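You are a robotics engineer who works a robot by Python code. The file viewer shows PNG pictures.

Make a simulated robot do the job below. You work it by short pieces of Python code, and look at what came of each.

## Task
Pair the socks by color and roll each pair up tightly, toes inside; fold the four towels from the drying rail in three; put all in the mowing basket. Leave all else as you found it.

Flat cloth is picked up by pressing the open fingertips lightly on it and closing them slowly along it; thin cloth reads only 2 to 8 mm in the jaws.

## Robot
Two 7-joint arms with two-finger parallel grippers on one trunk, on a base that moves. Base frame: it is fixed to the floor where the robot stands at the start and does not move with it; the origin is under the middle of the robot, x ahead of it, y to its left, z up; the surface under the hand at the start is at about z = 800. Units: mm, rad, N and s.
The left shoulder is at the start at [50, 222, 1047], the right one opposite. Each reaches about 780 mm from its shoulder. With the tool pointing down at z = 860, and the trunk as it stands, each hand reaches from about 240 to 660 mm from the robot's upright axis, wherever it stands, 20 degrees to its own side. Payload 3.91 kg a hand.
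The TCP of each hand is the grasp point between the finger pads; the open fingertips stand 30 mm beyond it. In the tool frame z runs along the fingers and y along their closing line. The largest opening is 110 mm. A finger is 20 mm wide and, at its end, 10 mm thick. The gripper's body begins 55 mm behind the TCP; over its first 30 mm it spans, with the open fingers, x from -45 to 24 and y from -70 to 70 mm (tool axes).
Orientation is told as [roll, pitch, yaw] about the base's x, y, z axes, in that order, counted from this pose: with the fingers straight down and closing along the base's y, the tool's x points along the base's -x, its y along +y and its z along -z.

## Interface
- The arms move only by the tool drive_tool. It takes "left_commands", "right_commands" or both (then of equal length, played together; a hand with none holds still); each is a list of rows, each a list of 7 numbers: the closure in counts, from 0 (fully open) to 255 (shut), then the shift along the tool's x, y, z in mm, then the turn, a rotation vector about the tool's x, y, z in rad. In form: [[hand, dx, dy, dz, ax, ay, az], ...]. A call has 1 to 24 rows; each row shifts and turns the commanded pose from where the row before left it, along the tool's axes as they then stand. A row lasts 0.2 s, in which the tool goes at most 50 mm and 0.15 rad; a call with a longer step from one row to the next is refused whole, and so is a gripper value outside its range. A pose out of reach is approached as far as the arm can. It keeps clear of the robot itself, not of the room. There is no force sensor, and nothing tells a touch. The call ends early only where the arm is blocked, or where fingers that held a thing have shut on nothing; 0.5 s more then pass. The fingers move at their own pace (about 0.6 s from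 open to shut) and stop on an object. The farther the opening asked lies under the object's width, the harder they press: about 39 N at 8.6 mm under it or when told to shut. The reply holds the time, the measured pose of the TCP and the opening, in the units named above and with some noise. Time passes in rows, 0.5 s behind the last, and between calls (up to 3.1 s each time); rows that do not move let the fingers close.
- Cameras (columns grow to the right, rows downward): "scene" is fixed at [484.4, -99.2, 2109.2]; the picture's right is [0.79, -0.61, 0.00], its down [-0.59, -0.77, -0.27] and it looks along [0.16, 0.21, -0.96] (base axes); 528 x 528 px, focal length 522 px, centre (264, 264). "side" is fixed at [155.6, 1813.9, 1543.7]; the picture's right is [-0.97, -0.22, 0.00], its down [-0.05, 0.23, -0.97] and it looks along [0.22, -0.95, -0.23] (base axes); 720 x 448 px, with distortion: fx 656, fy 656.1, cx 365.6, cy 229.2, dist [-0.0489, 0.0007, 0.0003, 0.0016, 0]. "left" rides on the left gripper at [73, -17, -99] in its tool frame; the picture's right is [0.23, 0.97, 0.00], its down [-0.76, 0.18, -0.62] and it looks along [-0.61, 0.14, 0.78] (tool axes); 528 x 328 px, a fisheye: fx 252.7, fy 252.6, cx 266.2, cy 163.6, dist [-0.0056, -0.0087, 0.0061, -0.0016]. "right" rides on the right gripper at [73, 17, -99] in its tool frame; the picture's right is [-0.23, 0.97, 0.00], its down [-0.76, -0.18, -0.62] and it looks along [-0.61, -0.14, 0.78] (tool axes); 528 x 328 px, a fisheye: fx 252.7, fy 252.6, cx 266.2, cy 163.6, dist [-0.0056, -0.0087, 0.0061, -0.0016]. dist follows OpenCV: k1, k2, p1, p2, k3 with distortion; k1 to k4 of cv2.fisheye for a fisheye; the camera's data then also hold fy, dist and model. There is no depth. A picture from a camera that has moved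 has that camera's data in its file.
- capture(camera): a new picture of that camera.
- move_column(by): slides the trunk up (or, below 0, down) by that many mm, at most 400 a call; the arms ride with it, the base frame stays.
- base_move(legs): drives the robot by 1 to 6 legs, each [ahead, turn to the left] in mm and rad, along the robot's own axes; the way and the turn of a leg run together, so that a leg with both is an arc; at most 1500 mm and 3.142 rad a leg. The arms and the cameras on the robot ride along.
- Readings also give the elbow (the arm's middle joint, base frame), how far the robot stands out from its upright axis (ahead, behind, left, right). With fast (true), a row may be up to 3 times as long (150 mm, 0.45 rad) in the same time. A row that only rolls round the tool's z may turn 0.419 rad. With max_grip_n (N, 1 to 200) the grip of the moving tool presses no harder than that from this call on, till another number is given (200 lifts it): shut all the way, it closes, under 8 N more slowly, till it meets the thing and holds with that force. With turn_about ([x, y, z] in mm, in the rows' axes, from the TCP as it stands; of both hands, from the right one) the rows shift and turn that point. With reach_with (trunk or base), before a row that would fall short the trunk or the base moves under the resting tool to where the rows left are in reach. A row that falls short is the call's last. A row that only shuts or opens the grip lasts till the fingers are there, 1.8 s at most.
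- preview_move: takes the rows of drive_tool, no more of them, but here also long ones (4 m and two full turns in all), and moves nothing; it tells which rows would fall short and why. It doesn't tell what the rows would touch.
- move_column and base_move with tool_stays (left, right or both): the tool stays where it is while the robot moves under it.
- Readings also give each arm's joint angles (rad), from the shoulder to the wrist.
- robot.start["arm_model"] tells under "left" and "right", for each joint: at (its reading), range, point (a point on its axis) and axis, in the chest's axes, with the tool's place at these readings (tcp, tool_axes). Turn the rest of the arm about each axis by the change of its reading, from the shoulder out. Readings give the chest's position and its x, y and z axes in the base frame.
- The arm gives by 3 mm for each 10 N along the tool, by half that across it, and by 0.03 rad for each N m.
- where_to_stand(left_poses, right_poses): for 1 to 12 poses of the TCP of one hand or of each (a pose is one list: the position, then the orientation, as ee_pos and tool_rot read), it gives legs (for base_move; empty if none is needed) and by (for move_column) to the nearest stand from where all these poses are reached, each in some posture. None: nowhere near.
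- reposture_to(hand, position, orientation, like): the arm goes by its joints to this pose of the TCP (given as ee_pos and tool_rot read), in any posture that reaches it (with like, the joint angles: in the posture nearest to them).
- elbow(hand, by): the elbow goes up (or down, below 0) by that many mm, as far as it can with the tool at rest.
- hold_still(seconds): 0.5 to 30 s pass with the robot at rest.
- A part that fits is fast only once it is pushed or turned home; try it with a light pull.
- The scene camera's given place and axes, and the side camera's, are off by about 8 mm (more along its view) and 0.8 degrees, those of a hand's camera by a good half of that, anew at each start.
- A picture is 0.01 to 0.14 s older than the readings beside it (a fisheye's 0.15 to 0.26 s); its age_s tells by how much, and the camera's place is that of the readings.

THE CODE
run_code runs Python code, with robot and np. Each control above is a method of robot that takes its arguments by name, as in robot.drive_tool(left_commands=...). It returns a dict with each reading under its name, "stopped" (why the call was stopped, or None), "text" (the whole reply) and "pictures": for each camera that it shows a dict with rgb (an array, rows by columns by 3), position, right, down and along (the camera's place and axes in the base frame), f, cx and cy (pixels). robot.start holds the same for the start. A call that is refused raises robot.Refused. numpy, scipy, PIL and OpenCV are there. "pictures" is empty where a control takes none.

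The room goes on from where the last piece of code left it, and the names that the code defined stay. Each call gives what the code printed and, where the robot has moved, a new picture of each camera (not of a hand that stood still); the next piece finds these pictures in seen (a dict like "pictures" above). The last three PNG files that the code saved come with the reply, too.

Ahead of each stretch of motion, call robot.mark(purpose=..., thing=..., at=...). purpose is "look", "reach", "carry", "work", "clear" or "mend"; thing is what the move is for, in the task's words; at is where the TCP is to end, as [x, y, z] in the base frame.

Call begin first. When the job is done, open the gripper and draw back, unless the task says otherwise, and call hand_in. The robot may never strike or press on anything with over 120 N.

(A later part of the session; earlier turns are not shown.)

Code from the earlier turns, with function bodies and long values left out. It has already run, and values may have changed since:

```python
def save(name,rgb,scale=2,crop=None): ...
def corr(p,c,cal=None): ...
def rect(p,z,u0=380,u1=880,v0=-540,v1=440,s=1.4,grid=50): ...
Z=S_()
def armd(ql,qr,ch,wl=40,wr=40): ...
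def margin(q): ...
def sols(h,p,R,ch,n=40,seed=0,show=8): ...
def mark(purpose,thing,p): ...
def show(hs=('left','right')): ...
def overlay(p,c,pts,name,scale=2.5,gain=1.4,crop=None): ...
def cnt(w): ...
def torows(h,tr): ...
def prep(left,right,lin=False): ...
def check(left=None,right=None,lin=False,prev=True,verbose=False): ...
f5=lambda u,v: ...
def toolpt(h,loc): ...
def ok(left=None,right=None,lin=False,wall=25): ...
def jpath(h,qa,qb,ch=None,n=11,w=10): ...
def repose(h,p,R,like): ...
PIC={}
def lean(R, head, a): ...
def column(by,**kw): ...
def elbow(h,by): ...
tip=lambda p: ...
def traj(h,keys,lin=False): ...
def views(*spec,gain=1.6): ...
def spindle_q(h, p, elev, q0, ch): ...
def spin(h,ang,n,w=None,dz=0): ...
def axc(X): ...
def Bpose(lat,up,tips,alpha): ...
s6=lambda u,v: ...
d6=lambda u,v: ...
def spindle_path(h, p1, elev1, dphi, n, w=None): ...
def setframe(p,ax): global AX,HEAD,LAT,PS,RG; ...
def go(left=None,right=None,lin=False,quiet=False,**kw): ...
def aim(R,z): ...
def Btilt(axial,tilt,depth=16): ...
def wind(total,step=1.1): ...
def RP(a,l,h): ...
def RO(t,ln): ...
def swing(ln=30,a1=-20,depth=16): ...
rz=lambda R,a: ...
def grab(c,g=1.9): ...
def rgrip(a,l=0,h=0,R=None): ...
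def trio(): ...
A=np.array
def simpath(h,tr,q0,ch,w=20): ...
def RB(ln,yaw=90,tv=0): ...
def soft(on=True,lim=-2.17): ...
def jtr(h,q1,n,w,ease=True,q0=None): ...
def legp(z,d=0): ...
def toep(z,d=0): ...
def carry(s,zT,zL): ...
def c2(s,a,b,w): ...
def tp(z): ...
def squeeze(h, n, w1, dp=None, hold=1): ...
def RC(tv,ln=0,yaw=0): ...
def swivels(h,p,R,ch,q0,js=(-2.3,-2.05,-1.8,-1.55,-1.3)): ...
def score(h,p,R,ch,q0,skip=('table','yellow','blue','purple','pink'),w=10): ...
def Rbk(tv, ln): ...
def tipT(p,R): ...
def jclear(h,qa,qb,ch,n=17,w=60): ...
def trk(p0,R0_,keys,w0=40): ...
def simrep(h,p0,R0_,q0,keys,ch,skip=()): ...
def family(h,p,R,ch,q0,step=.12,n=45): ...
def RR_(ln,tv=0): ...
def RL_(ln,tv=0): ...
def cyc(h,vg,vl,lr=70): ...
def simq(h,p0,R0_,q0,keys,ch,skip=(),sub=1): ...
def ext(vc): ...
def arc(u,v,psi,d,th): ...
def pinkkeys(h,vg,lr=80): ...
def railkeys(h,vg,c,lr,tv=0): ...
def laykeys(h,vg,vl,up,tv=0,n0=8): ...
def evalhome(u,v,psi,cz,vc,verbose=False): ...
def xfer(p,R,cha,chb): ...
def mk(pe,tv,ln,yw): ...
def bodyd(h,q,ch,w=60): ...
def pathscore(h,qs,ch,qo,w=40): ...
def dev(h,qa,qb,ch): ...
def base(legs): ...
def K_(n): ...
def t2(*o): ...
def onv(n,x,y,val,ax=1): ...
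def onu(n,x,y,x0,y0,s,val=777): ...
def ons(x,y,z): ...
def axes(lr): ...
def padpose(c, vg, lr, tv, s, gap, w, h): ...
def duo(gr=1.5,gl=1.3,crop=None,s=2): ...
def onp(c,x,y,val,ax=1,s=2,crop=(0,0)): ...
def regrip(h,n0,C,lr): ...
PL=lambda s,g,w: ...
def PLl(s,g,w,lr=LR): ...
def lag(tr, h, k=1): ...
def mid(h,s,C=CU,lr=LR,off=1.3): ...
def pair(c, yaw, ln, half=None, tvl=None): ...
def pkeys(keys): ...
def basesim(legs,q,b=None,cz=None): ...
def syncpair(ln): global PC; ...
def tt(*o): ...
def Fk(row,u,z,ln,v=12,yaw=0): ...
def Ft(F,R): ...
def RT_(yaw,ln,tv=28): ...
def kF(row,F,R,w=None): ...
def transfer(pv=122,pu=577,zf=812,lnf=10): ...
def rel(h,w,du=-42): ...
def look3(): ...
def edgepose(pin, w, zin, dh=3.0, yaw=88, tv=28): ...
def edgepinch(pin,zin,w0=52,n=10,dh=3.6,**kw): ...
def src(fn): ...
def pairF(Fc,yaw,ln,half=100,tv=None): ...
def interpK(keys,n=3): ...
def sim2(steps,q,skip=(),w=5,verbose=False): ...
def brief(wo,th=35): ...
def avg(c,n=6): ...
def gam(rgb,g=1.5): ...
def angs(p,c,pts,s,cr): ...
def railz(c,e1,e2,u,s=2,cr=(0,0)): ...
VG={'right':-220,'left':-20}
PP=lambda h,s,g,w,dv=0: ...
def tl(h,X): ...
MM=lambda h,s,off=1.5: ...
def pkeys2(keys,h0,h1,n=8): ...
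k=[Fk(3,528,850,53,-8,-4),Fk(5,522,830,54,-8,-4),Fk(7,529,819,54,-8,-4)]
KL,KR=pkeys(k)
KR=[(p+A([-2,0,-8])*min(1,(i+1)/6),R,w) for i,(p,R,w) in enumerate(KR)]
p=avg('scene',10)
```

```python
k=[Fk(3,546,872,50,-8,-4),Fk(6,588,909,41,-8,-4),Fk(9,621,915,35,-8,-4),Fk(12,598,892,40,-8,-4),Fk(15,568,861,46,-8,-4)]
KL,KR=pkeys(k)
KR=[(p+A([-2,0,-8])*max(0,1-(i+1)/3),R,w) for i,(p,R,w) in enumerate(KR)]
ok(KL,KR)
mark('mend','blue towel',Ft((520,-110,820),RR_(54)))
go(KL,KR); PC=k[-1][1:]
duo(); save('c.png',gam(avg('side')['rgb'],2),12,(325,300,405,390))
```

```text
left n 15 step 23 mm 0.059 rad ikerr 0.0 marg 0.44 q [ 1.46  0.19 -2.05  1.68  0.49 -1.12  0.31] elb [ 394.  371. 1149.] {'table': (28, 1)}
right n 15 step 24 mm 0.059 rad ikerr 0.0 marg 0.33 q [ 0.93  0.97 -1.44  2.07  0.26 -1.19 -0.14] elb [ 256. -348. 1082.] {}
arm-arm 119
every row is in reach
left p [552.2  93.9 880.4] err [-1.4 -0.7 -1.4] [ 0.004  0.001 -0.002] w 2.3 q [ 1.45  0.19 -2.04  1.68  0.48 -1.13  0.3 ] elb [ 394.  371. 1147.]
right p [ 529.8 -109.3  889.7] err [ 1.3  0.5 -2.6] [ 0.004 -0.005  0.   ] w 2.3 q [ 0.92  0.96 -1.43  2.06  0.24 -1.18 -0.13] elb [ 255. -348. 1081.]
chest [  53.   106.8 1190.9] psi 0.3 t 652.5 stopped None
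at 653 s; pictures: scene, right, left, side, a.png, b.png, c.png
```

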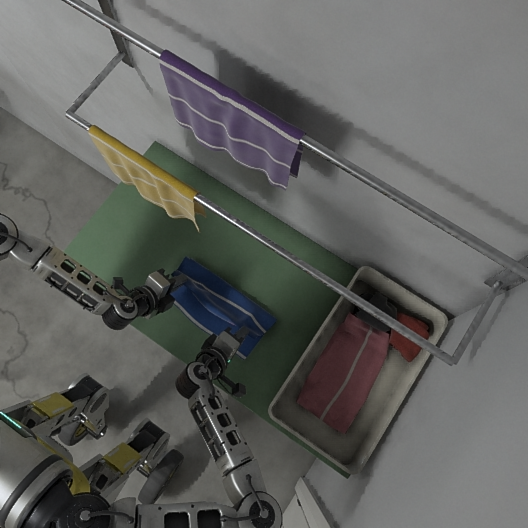

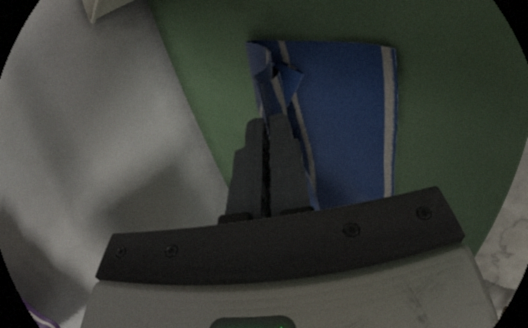

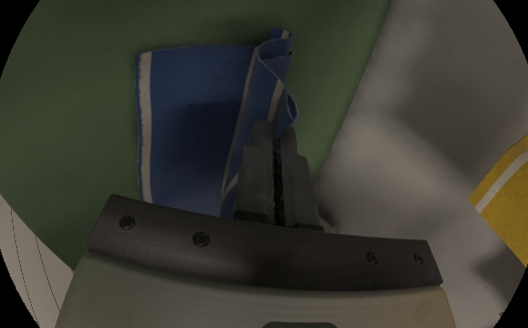

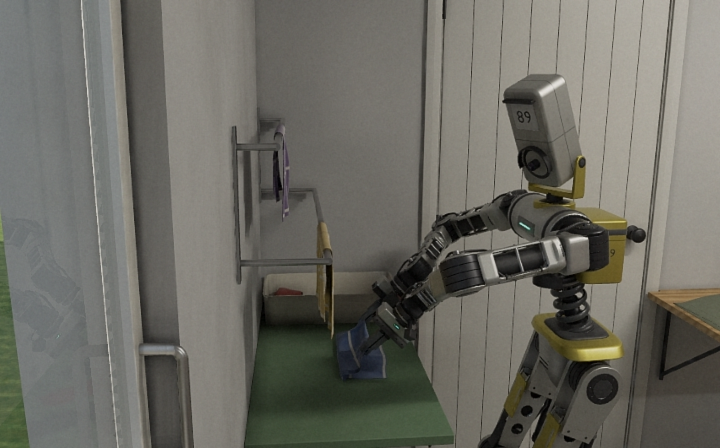

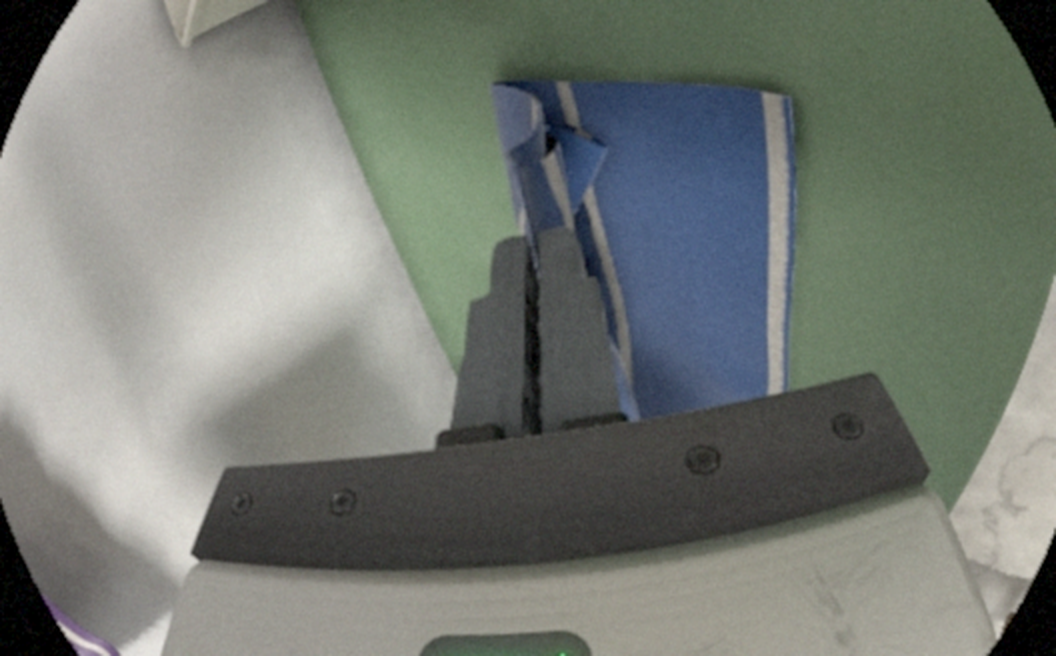

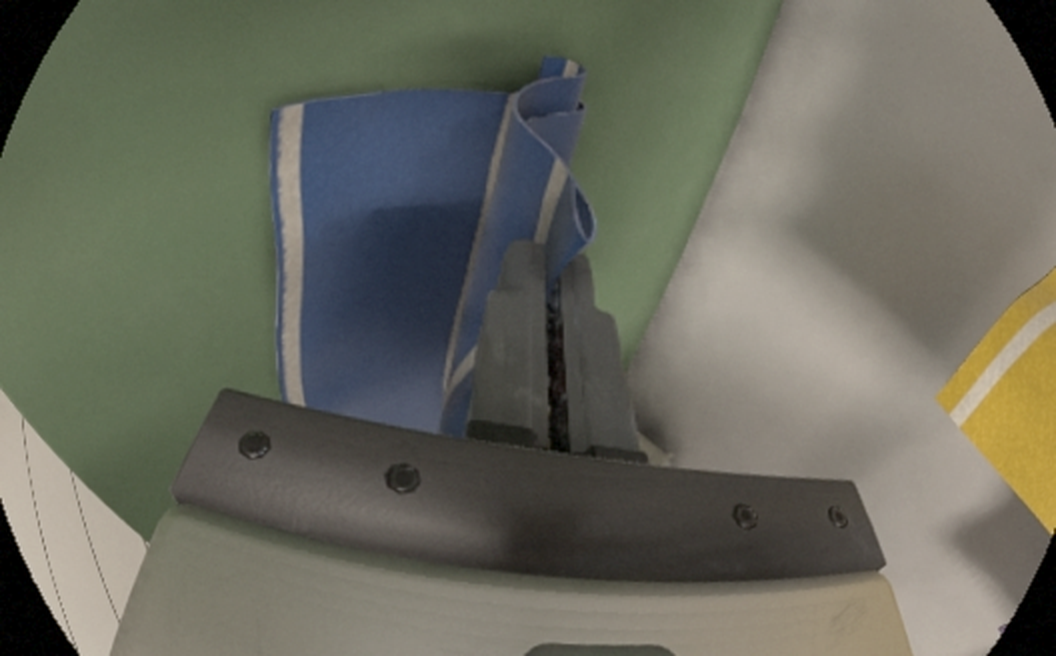

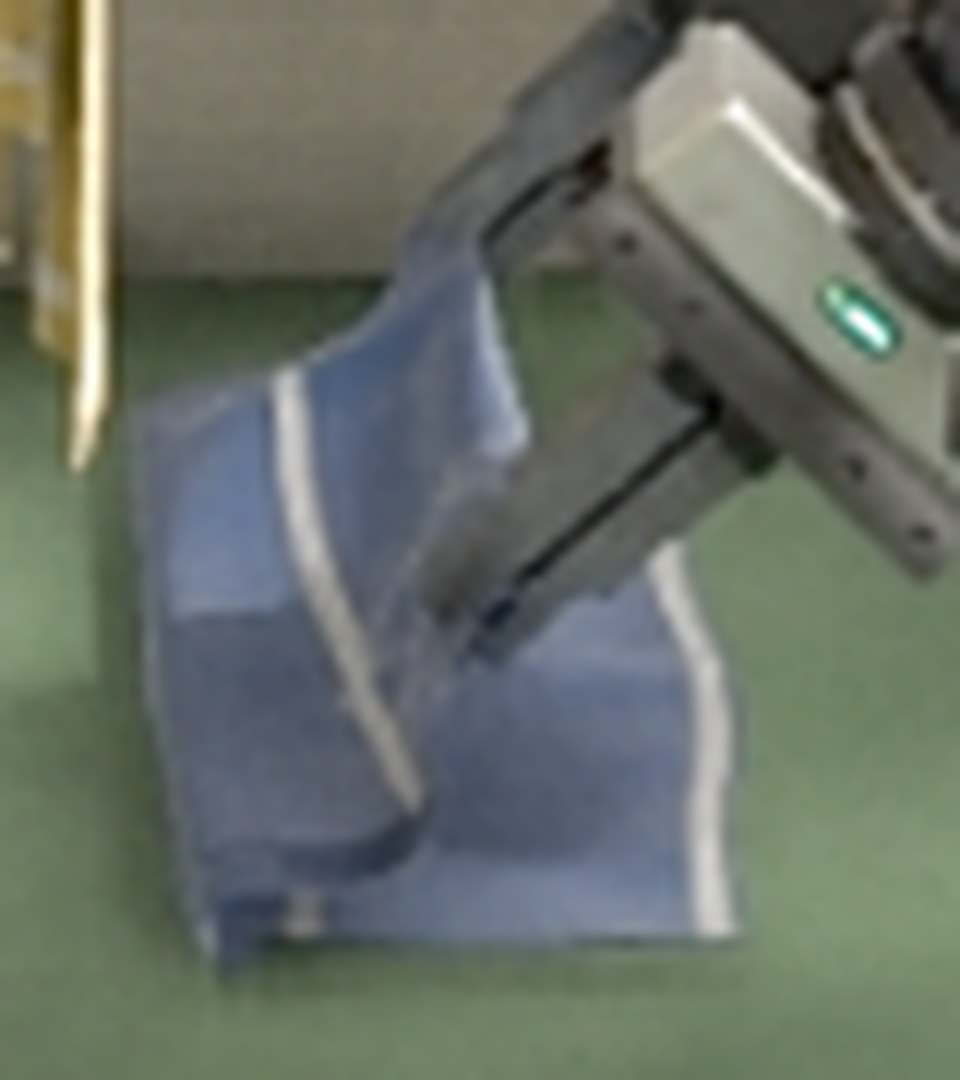

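```python
k=[Fk(3,541,836,52,-8,-4),Fk(5,526,822,55,-8,-4),Fk(6,523,819,55,-8,-4)]
KL,KR=pkeys(k)
KR=[(p+A([-5,0,-7])*min(1,(i+1)/6),R,w) for i,(p,R,w) in enumerate(KR)]
ok(KL,KR)
mark('work','blue towel',KR[-1][0])
go(KL,KR); PC=k[-1][1:]
def packlook(u0=440,u1=700,v0=-200,v1=180):
    p=avg('scene',10); save('a.png',np.clip(rect(corr(p,'scene'),810,u0,u1,v0,v1,2.7,50)*1.4,0,255).astype(np.uint8),1)
    save('b.png',gam(avg('left',8)['rgb'],2.2),7,(205,30,355,150)); save('c.png',gam(avg('right',8)['rgb'],2.6),7,(180,40,330,160))
packlook()
```

```text
left n 6 step 15 mm 0.039 rad ikerr 0.0 marg 0.41 q [ 1.29  0.16 -2.15  1.74  0.13 -1.31  0.53] elb [ 384.  360. 1099.] {'table': (13, 6)}
right n 6 step 17 mm 0.039 rad ikerr 0.1 marg 0.40 q [ 0.69  0.98 -1.53  2.1  -0.26 -1.19  0.13] elb [ 222. -350. 1050.] {'table': (14, 6)}
arm-arm 119
every row is in reach
left p [504.3  94.3 835. ] err [-1.3 -0.2 -1.2] [ 0.002  0.006 -0.002] w 2.3 q [ 1.28  0.16 -2.14  1.74  0.13 -1.31  0.51] elb [ 383.  362. 1097.]
right p [ 476.  -109.1  835. ] err [ 2.   0.6 -2.8] [-0.    -0.002  0.   ] w 2.3 q [ 0.67  0.97 -1.52  2.09 -0.26 -1.18  0.13] elb [ 221. -348. 1047.]
chest [  53.   106.7 1190.9] psi 0.3 t 654.3 stopped None
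at 654 s; pictures: scene, right, left, side, a.png, b.png, c.png
```

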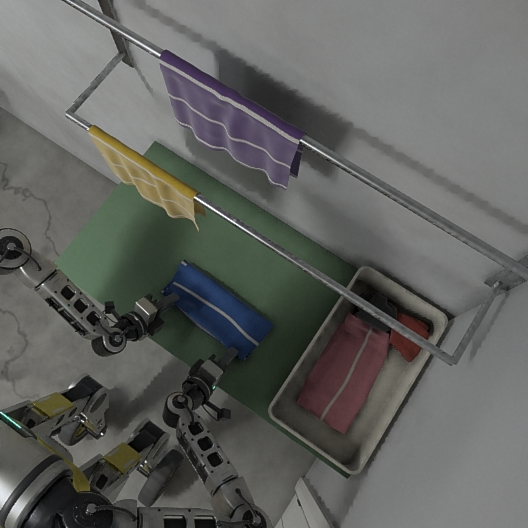

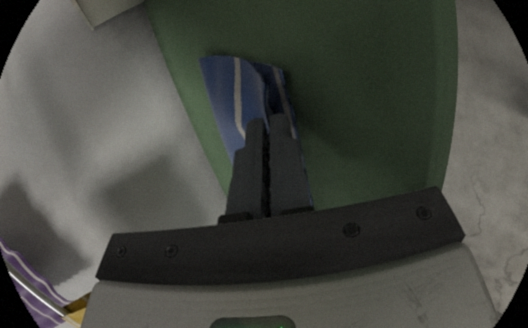

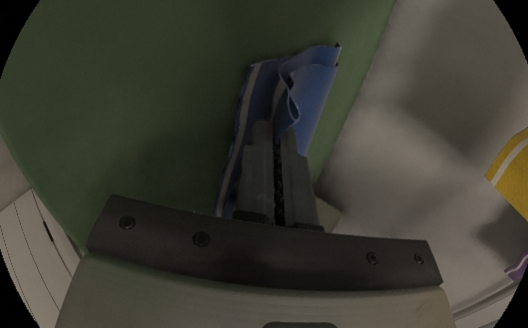

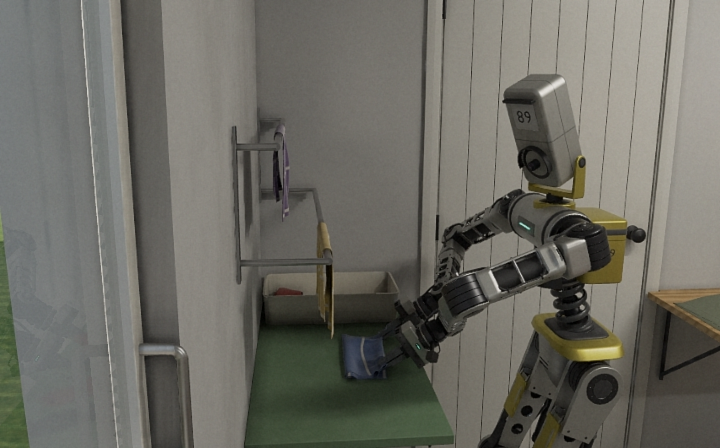

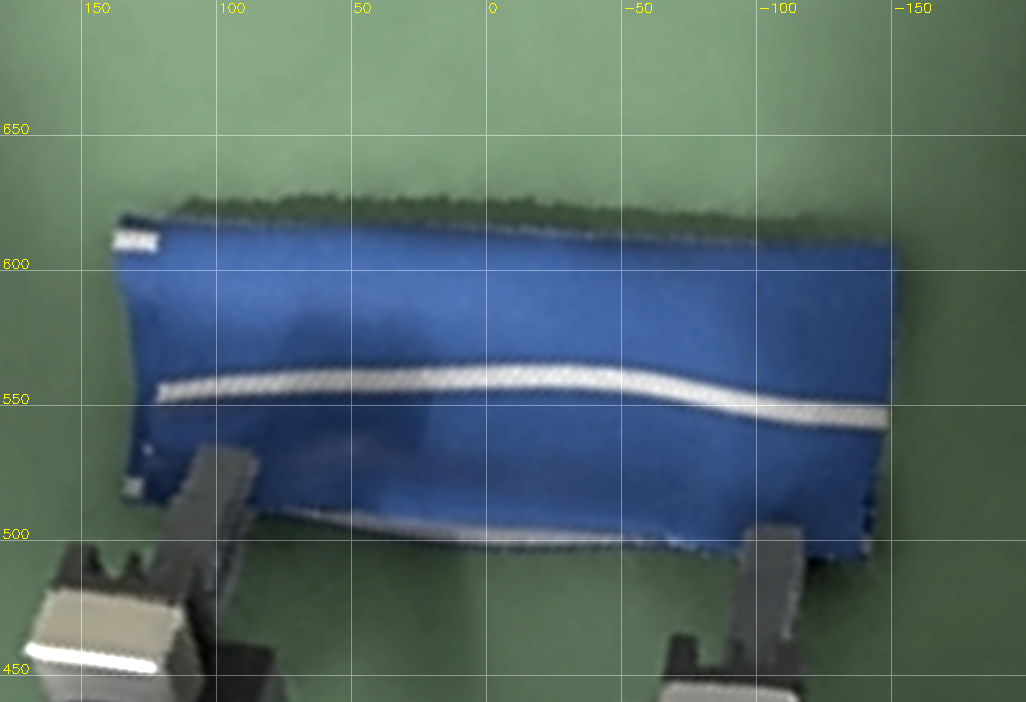

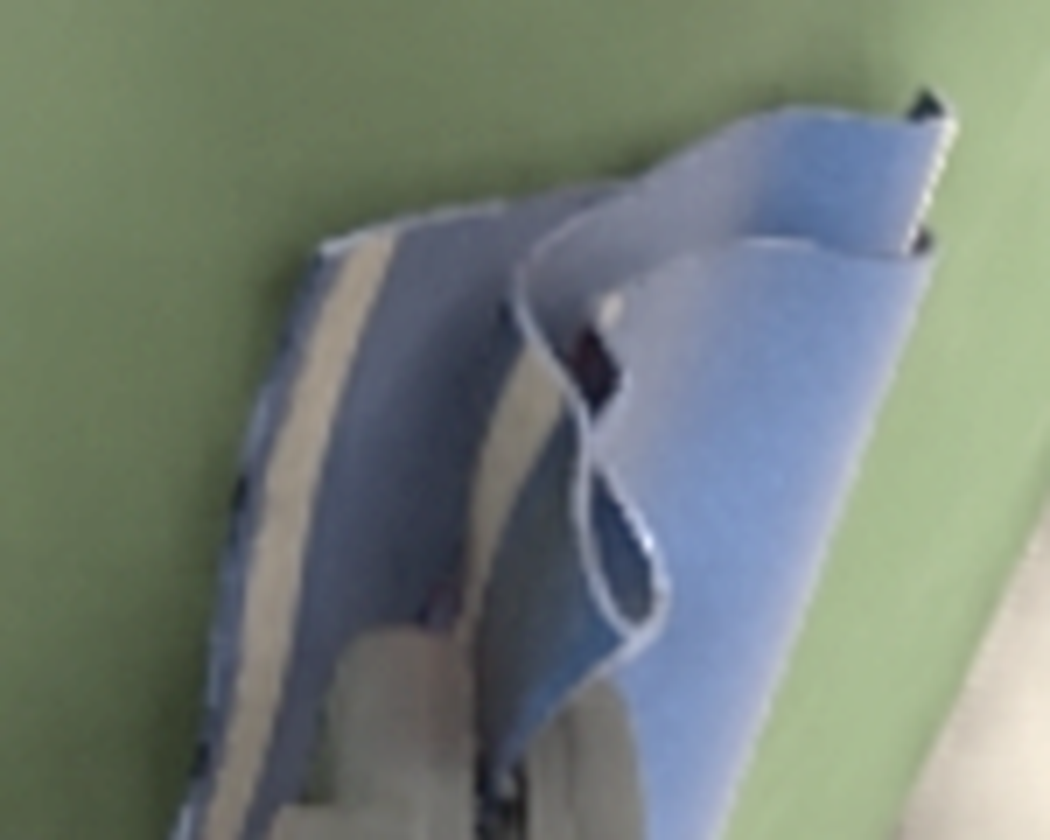

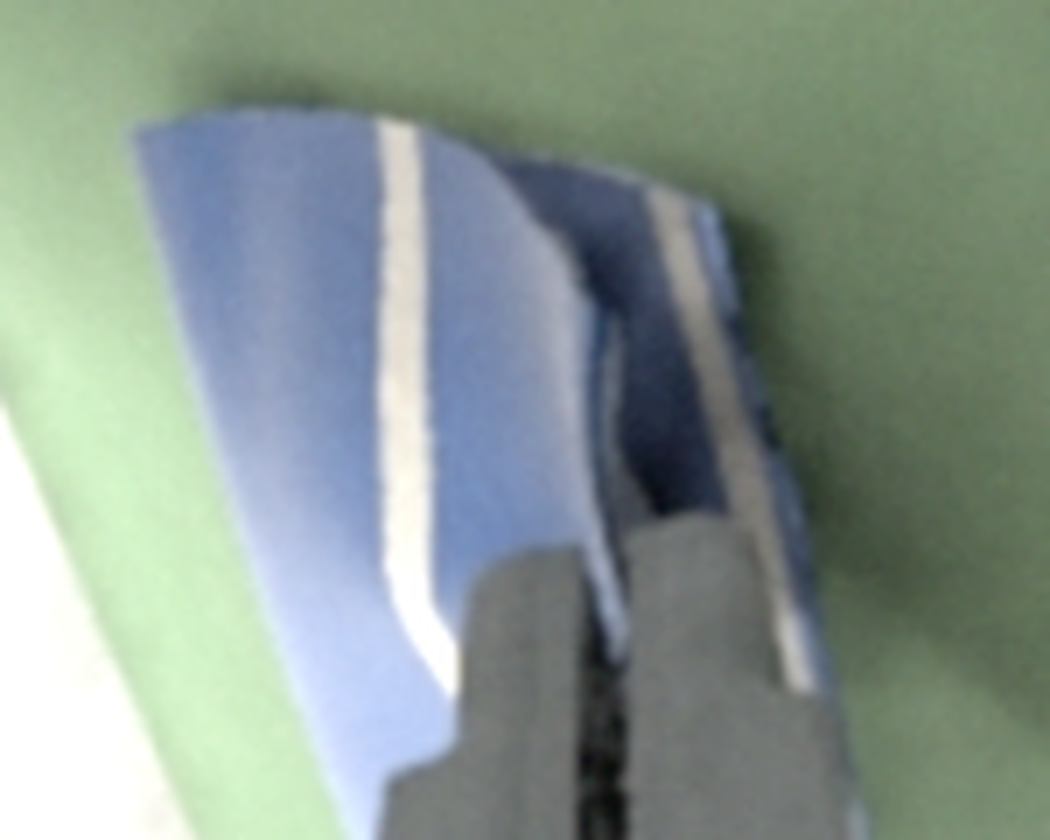

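```python
KL=rel('left',24)+[(10,(475,190,965),RL_(58,2),30),(18,(560,303,1205),RL_(72,0),34)]
KR=rel('right',20,-32)+[(9,(470,-85,900),RT_(15,40,8),34),kF(19,(570,116,862),RT_(86,-2),54)]
ok(KL,KR)
TL,TR=traj('left',KL),traj('right',KR)
mark('clear','blue towel',KR[2][1])
go(TL[:5],TR[:5],quiet=True,max_grip_n=200)
mark('reach','blue towel',Ft((570,116,805),RT_(86,-2)))
go(TL[5:],TR[5:])
save('a.png',np.clip(rect(corr(avg('right'),'right'),808,440,700,-200,180,2.7,50)*1.5,0,255).astype(np.uint8),1)
save('b.png',gam(avg('side')['rgb'],2),10,(320,290,420,400)); save('c.png',gam(PIC['right']['rgb'],1.9),2)
```

```text
left n 19 step 41 mm 0.031 rad ikerr 0.1 marg 0.11 q [ 2.12  0.97 -1.9   2.25  0.62 -1.2  -0.03] elb [ 260.  565. 1281.] {'table': (12, 2)}
right n 19 step 27 mm 0.135 rad ikerr 0.0 marg 0.22 q [ 1.33  0.16 -1.71  1.49  0.84 -1.37 -1.61] elb [ 392. -142. 1117.] {'table': (14, 1)}
arm-arm 119
every row is in reach
left p [ 559.4  302.5 1204.4] err [-0.6 -0.5 -0.6] [ 0.    -0.     0.001] w 33.8 q [ 2.12  0.97 -1.91  2.26  0.62 -1.2  -0.03] elb [ 260.  565. 1282.]
right p [557.8 118.9 886.7] err [ 1.8  1.  -1.8] [-0.001 -0.008  0.001] w 53.6 q [ 1.32  0.16 -1.71  1.48  0.83 -1.36 -1.61] elb [ 392. -141. 1115.]
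chest [  52.9  106.8 1190.8] psi 0.3 t 659.1 stopped None
at 659 s; pictures: scene, right, left, side, a.png, b.png, c.png
```

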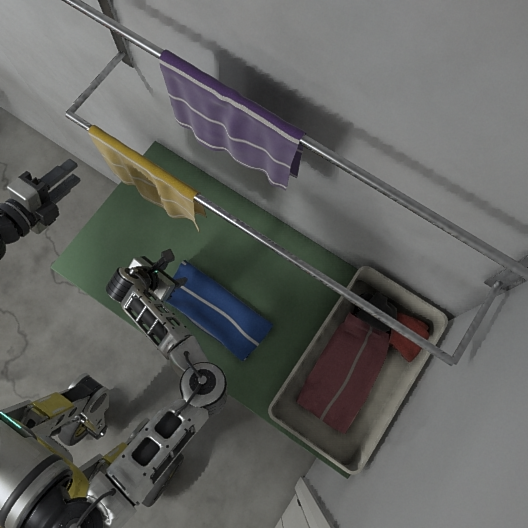

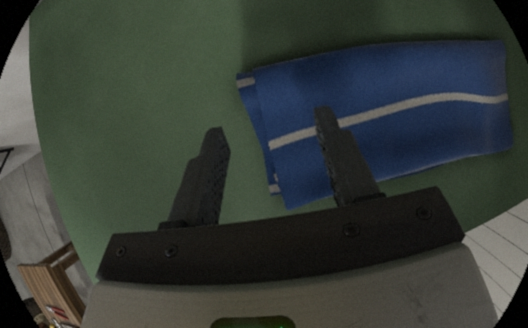

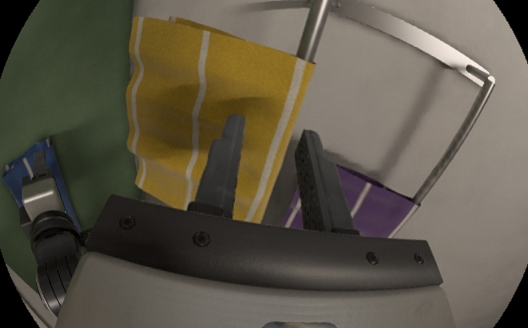

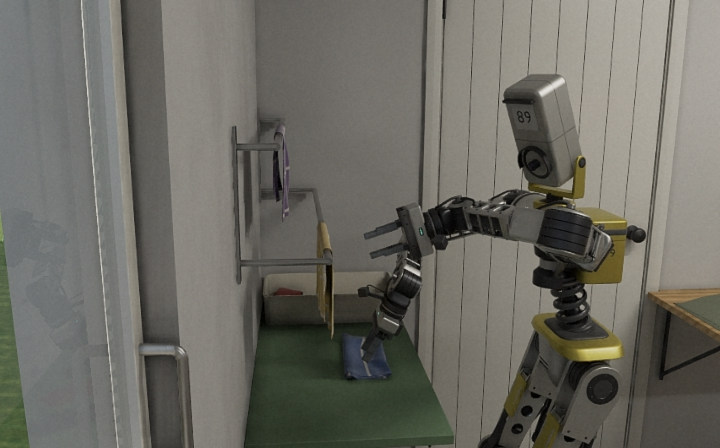

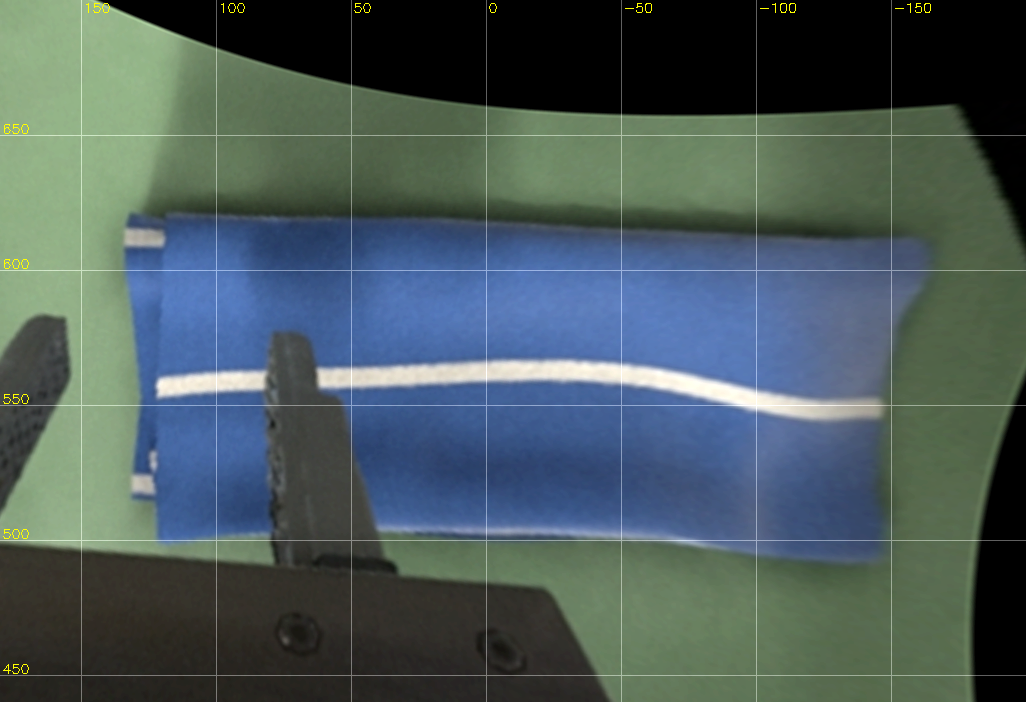

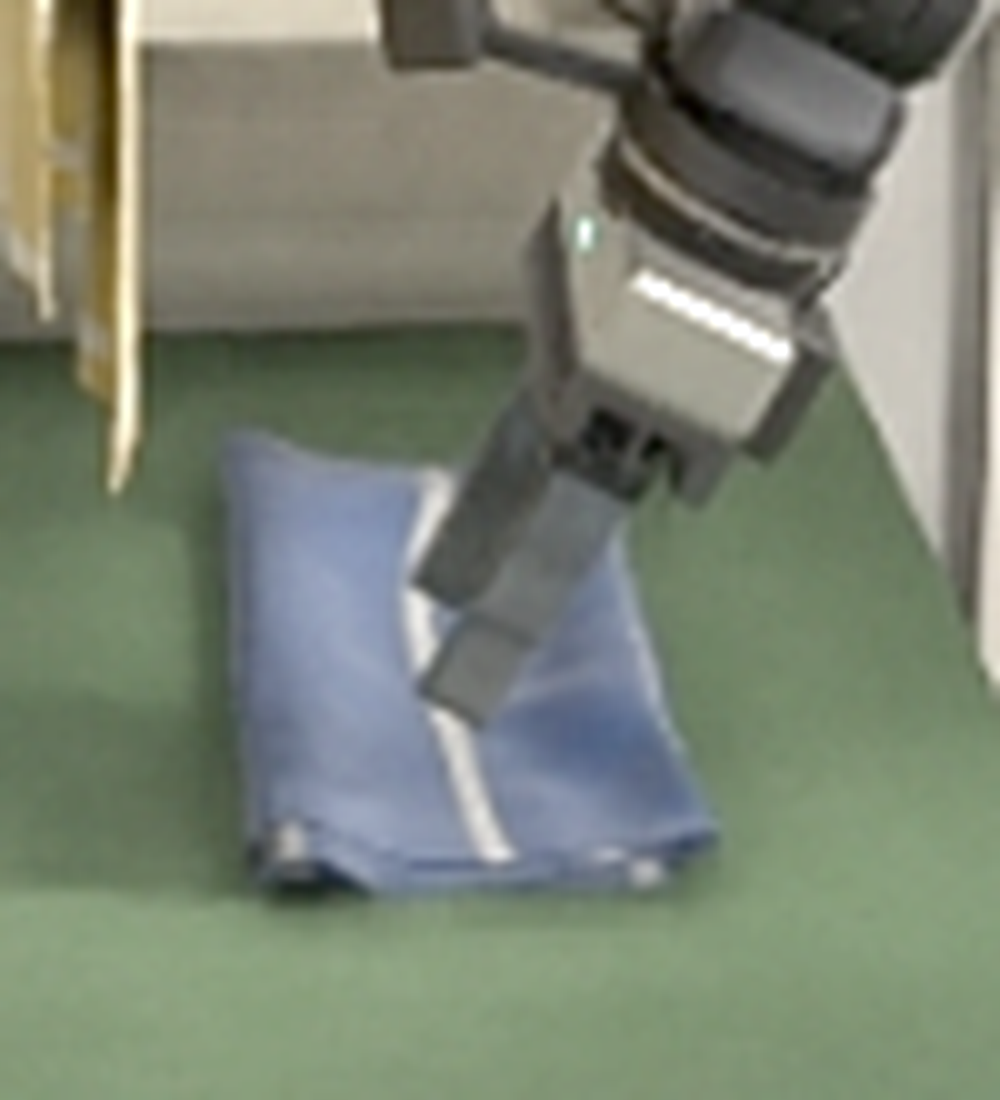

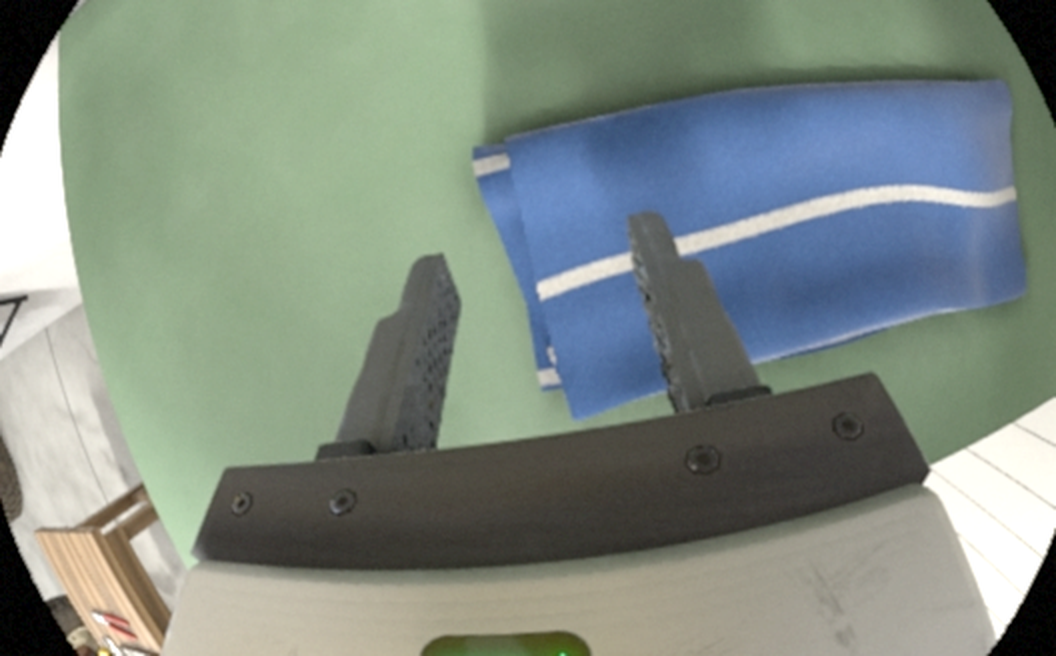

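```python
PIN=(566,90); p,R,w=edgepose(PIN,54,805.4,yaw=87)
go(right=[(3,p+A([0,0,10]),R,54),(5,p,R,54)])
tr=edgepinch((PIN[0],PIN[1]+1),805.4,yaw=87)
check(right=tr,prev=False)
mark('reach','blue towel',tr[-1][0])
go(right=tr)
save('a.png',grab('right',1.9),2); save('b.png',gam(avg('side')['rgb'],2),10,(320,300,420,400))
```

```text
right p [555.1 120.5 832.5] err [1.7 1.5 2. ] [ 0.003 -0.008 -0.001] w 53.6 q [ 1.23  0.12 -1.77  1.37  0.75 -1.27 -1.61] elb [ 383. -129. 1087.]
chest [  52.1  106.5 1191.1] psi 0.3 t 660.3 stopped None
right n 12 step 2 mm 0.021 rad ikerr 0.0 marg 0.51 q [ 1.24  0.13 -1.8   1.38  0.77 -1.34 -1.64] elb [ 384. -133. 1092.] {'table': (-1, 7)}
arm-arm 166
right p [554.1 100.9 832.5] err [1.9 2.7 0.9] [ 0.004 -0.006 -0.001] w 8.7 q [ 1.26  0.12 -1.81  1.38  0.78 -1.33 -1.63] elb [ 386. -130. 1095.]
chest [  52.4  106.8 1191.4] psi 0.3 t 663.0 stopped None
at 663 s; pictures: scene, right, side, a.png, b.png
```

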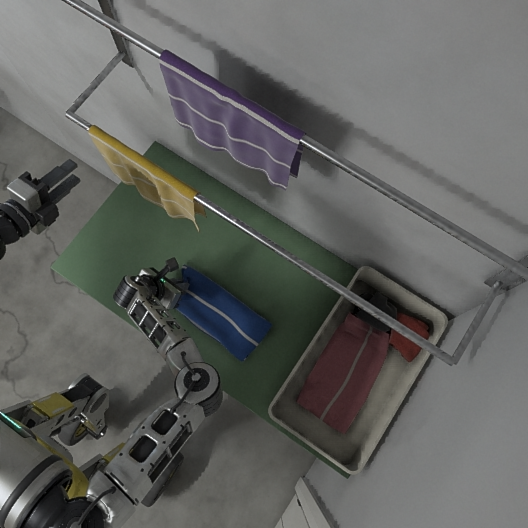

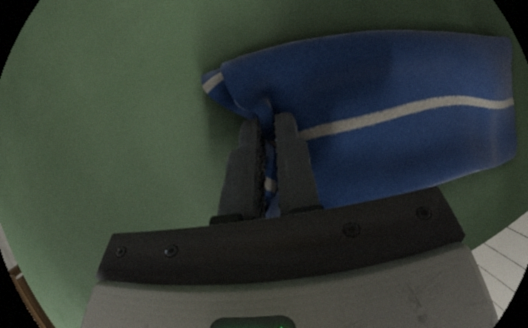

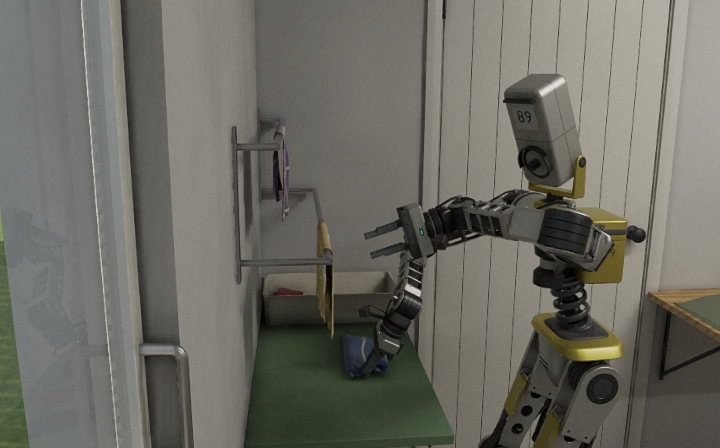

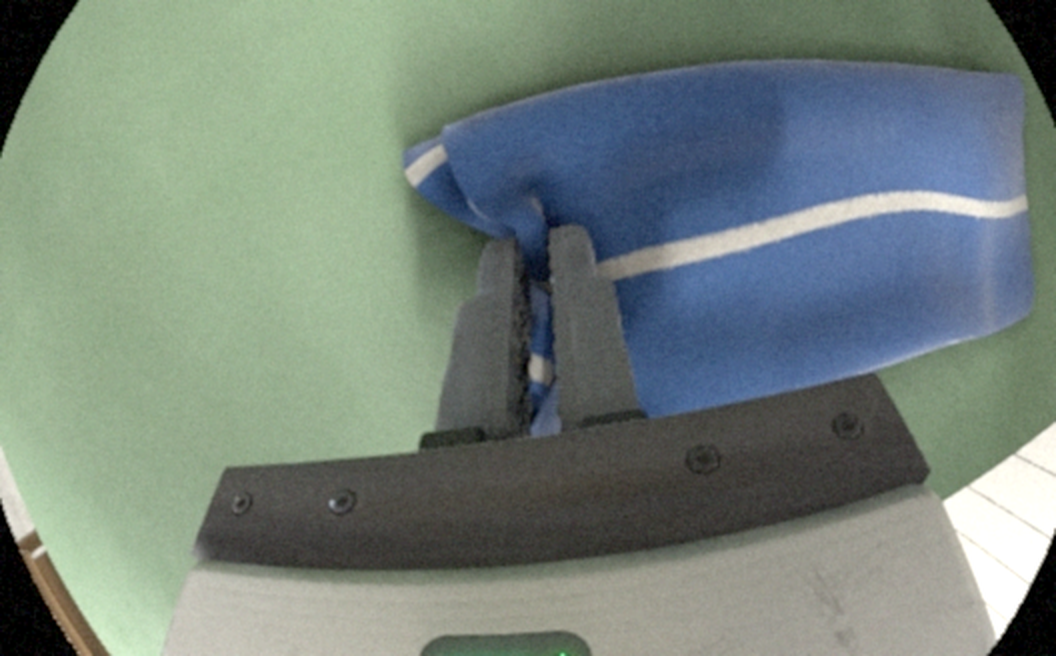

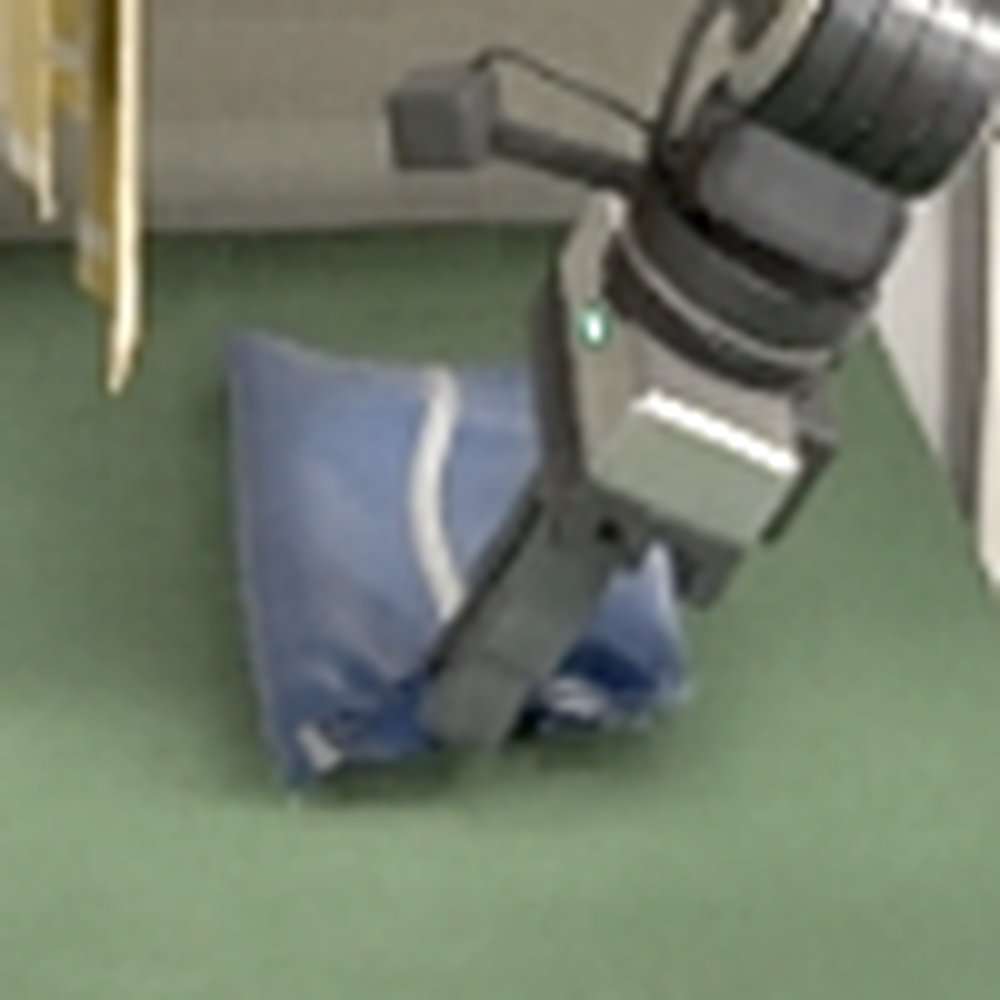

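```python
k1=[kF(3,(566,77,842),RT_(87,-6)),kF(10,(558,-55,985),RT_(76,4)),kF(15,(530,-140,1122),RT_(46,18)),kF(20,(490,-250,1176),RT_(16,29)),kF(25,(468,-350,1170),RT_(1,31)),kF(29,(456,-364,1118),RT_(0,29))]
ok(right=k1,wall=15)
mark('carry','blue towel',Ft((709,-366,832),RT_(0,27,20)))
go(right=k1)
save('a.png',grab('right',1.8),2); save('b.png',gam(avg('side')['rgb'],2),6,(330,170,470,340)); save('c.png',grab('left',1.7),5,(0,130,160,328))
```

```text
right n 29 step 35 mm 0.115 rad ikerr 0.0 marg 0.14 q [ 1.74  1.54 -1.38  2.16  1.08 -1.74 -0.96] elb [ 132. -412. 1200.] {'table': (11, 1)}
arm-arm 159
every row is in reach
right p [ 443.1 -348.5 1138.1] err [-0.   1.4 -3.1] [-0.003 -0.007 -0.006] w 6.5 q [ 1.68  1.54 -1.33  2.17  1.07 -1.74 -0.94] elb [ 133. -412. 1198.]
chest [  53.1  106.8 1190.2] psi 0.3 t 670.1 stopped None
at 671 s; pictures: scene, right, side, a.png, b.png, c.png
```

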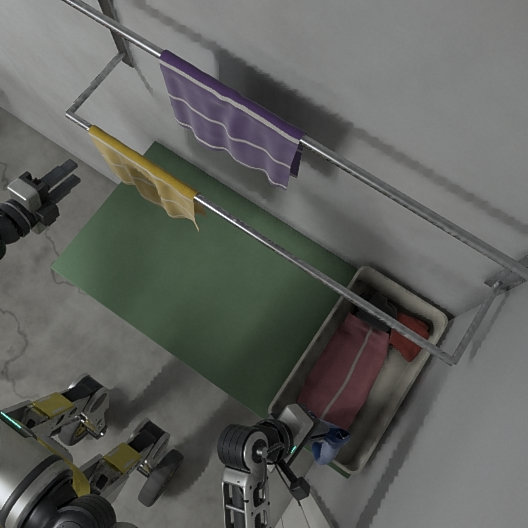

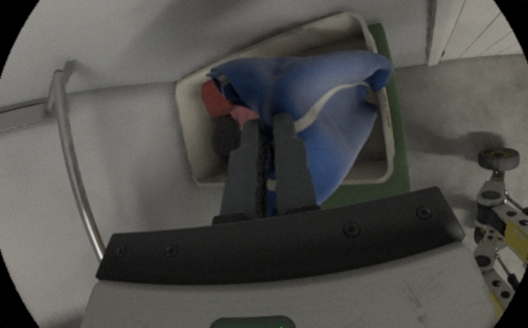

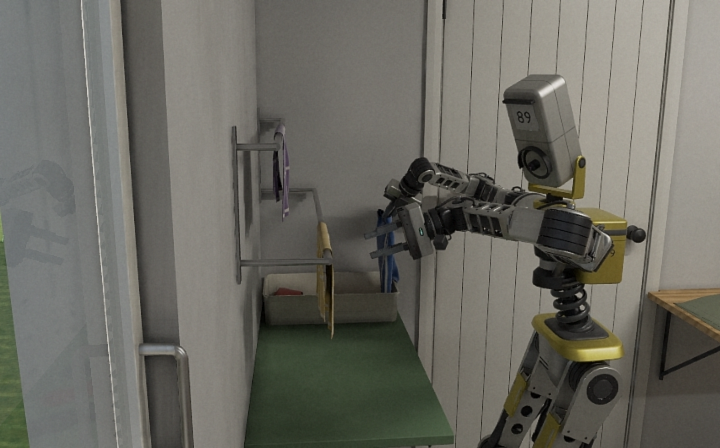

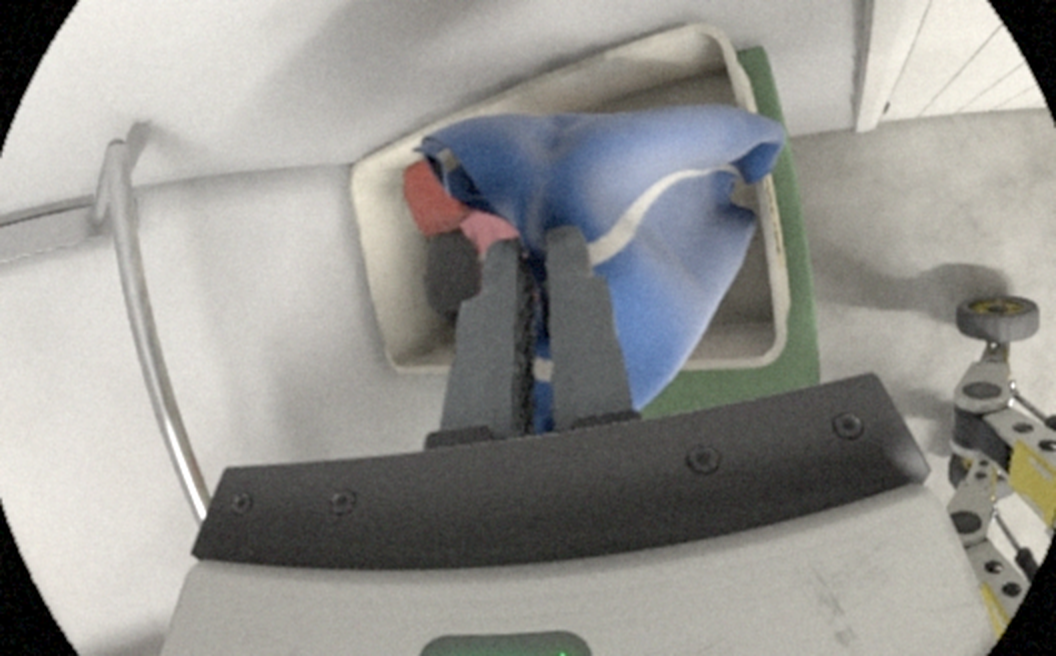

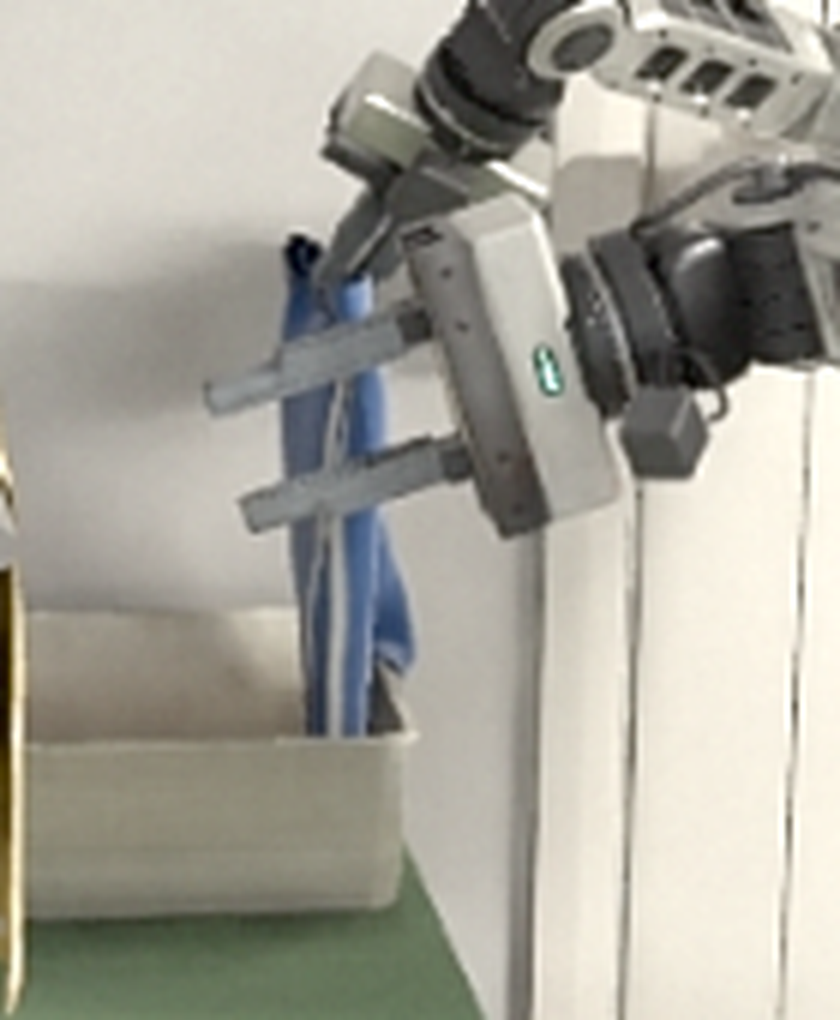

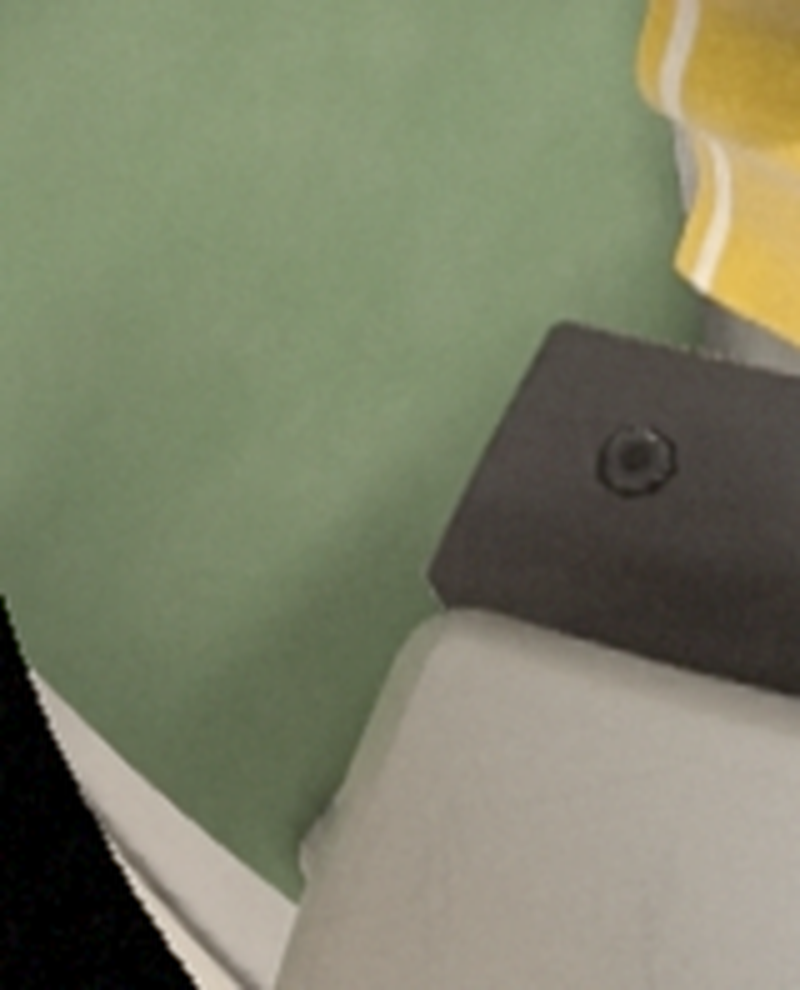

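```python
k=[kF(2,(476,-364,1135),RT_(0,29)),kF(4,(492,-364,1128),RT_(0,29)),kF(7,(478,-364,1102),RT_(0,28))]
ok(right=k,wall=15)
mark('mend','blue towel',k[-1][1])
go(right=k)
save('a.png',grab('right',1.8),2); save('b.png',gam(avg('side')['rgb'],2),6,(330,170,470,340)); save('c.png',gam(avg('scene')['rgb'],2),7,(270,370,400,490))
```

```text
right n 7 step 13 mm 0.006 rad ikerr 0.0 marg 0.22 q [ 1.65  1.48 -1.35  2.09  1.05 -1.71 -0.95] elb [ 151. -410. 1198.] {}
arm-arm 467
every row is in reach
right p [ 464.9 -349.  1122.3] err [-0.6  0.9 -3.1] [ 0.001 -0.001 -0.004] w 6.5 q [ 1.63  1.48 -1.34  2.1   1.04 -1.71 -0.94] elb [ 150. -410. 1197.]
chest [  53.   106.7 1190.2] psi 0.3 t 672.6 stopped None
at 673 s; pictures: scene, right, side, a.png, b.png, c.png
```

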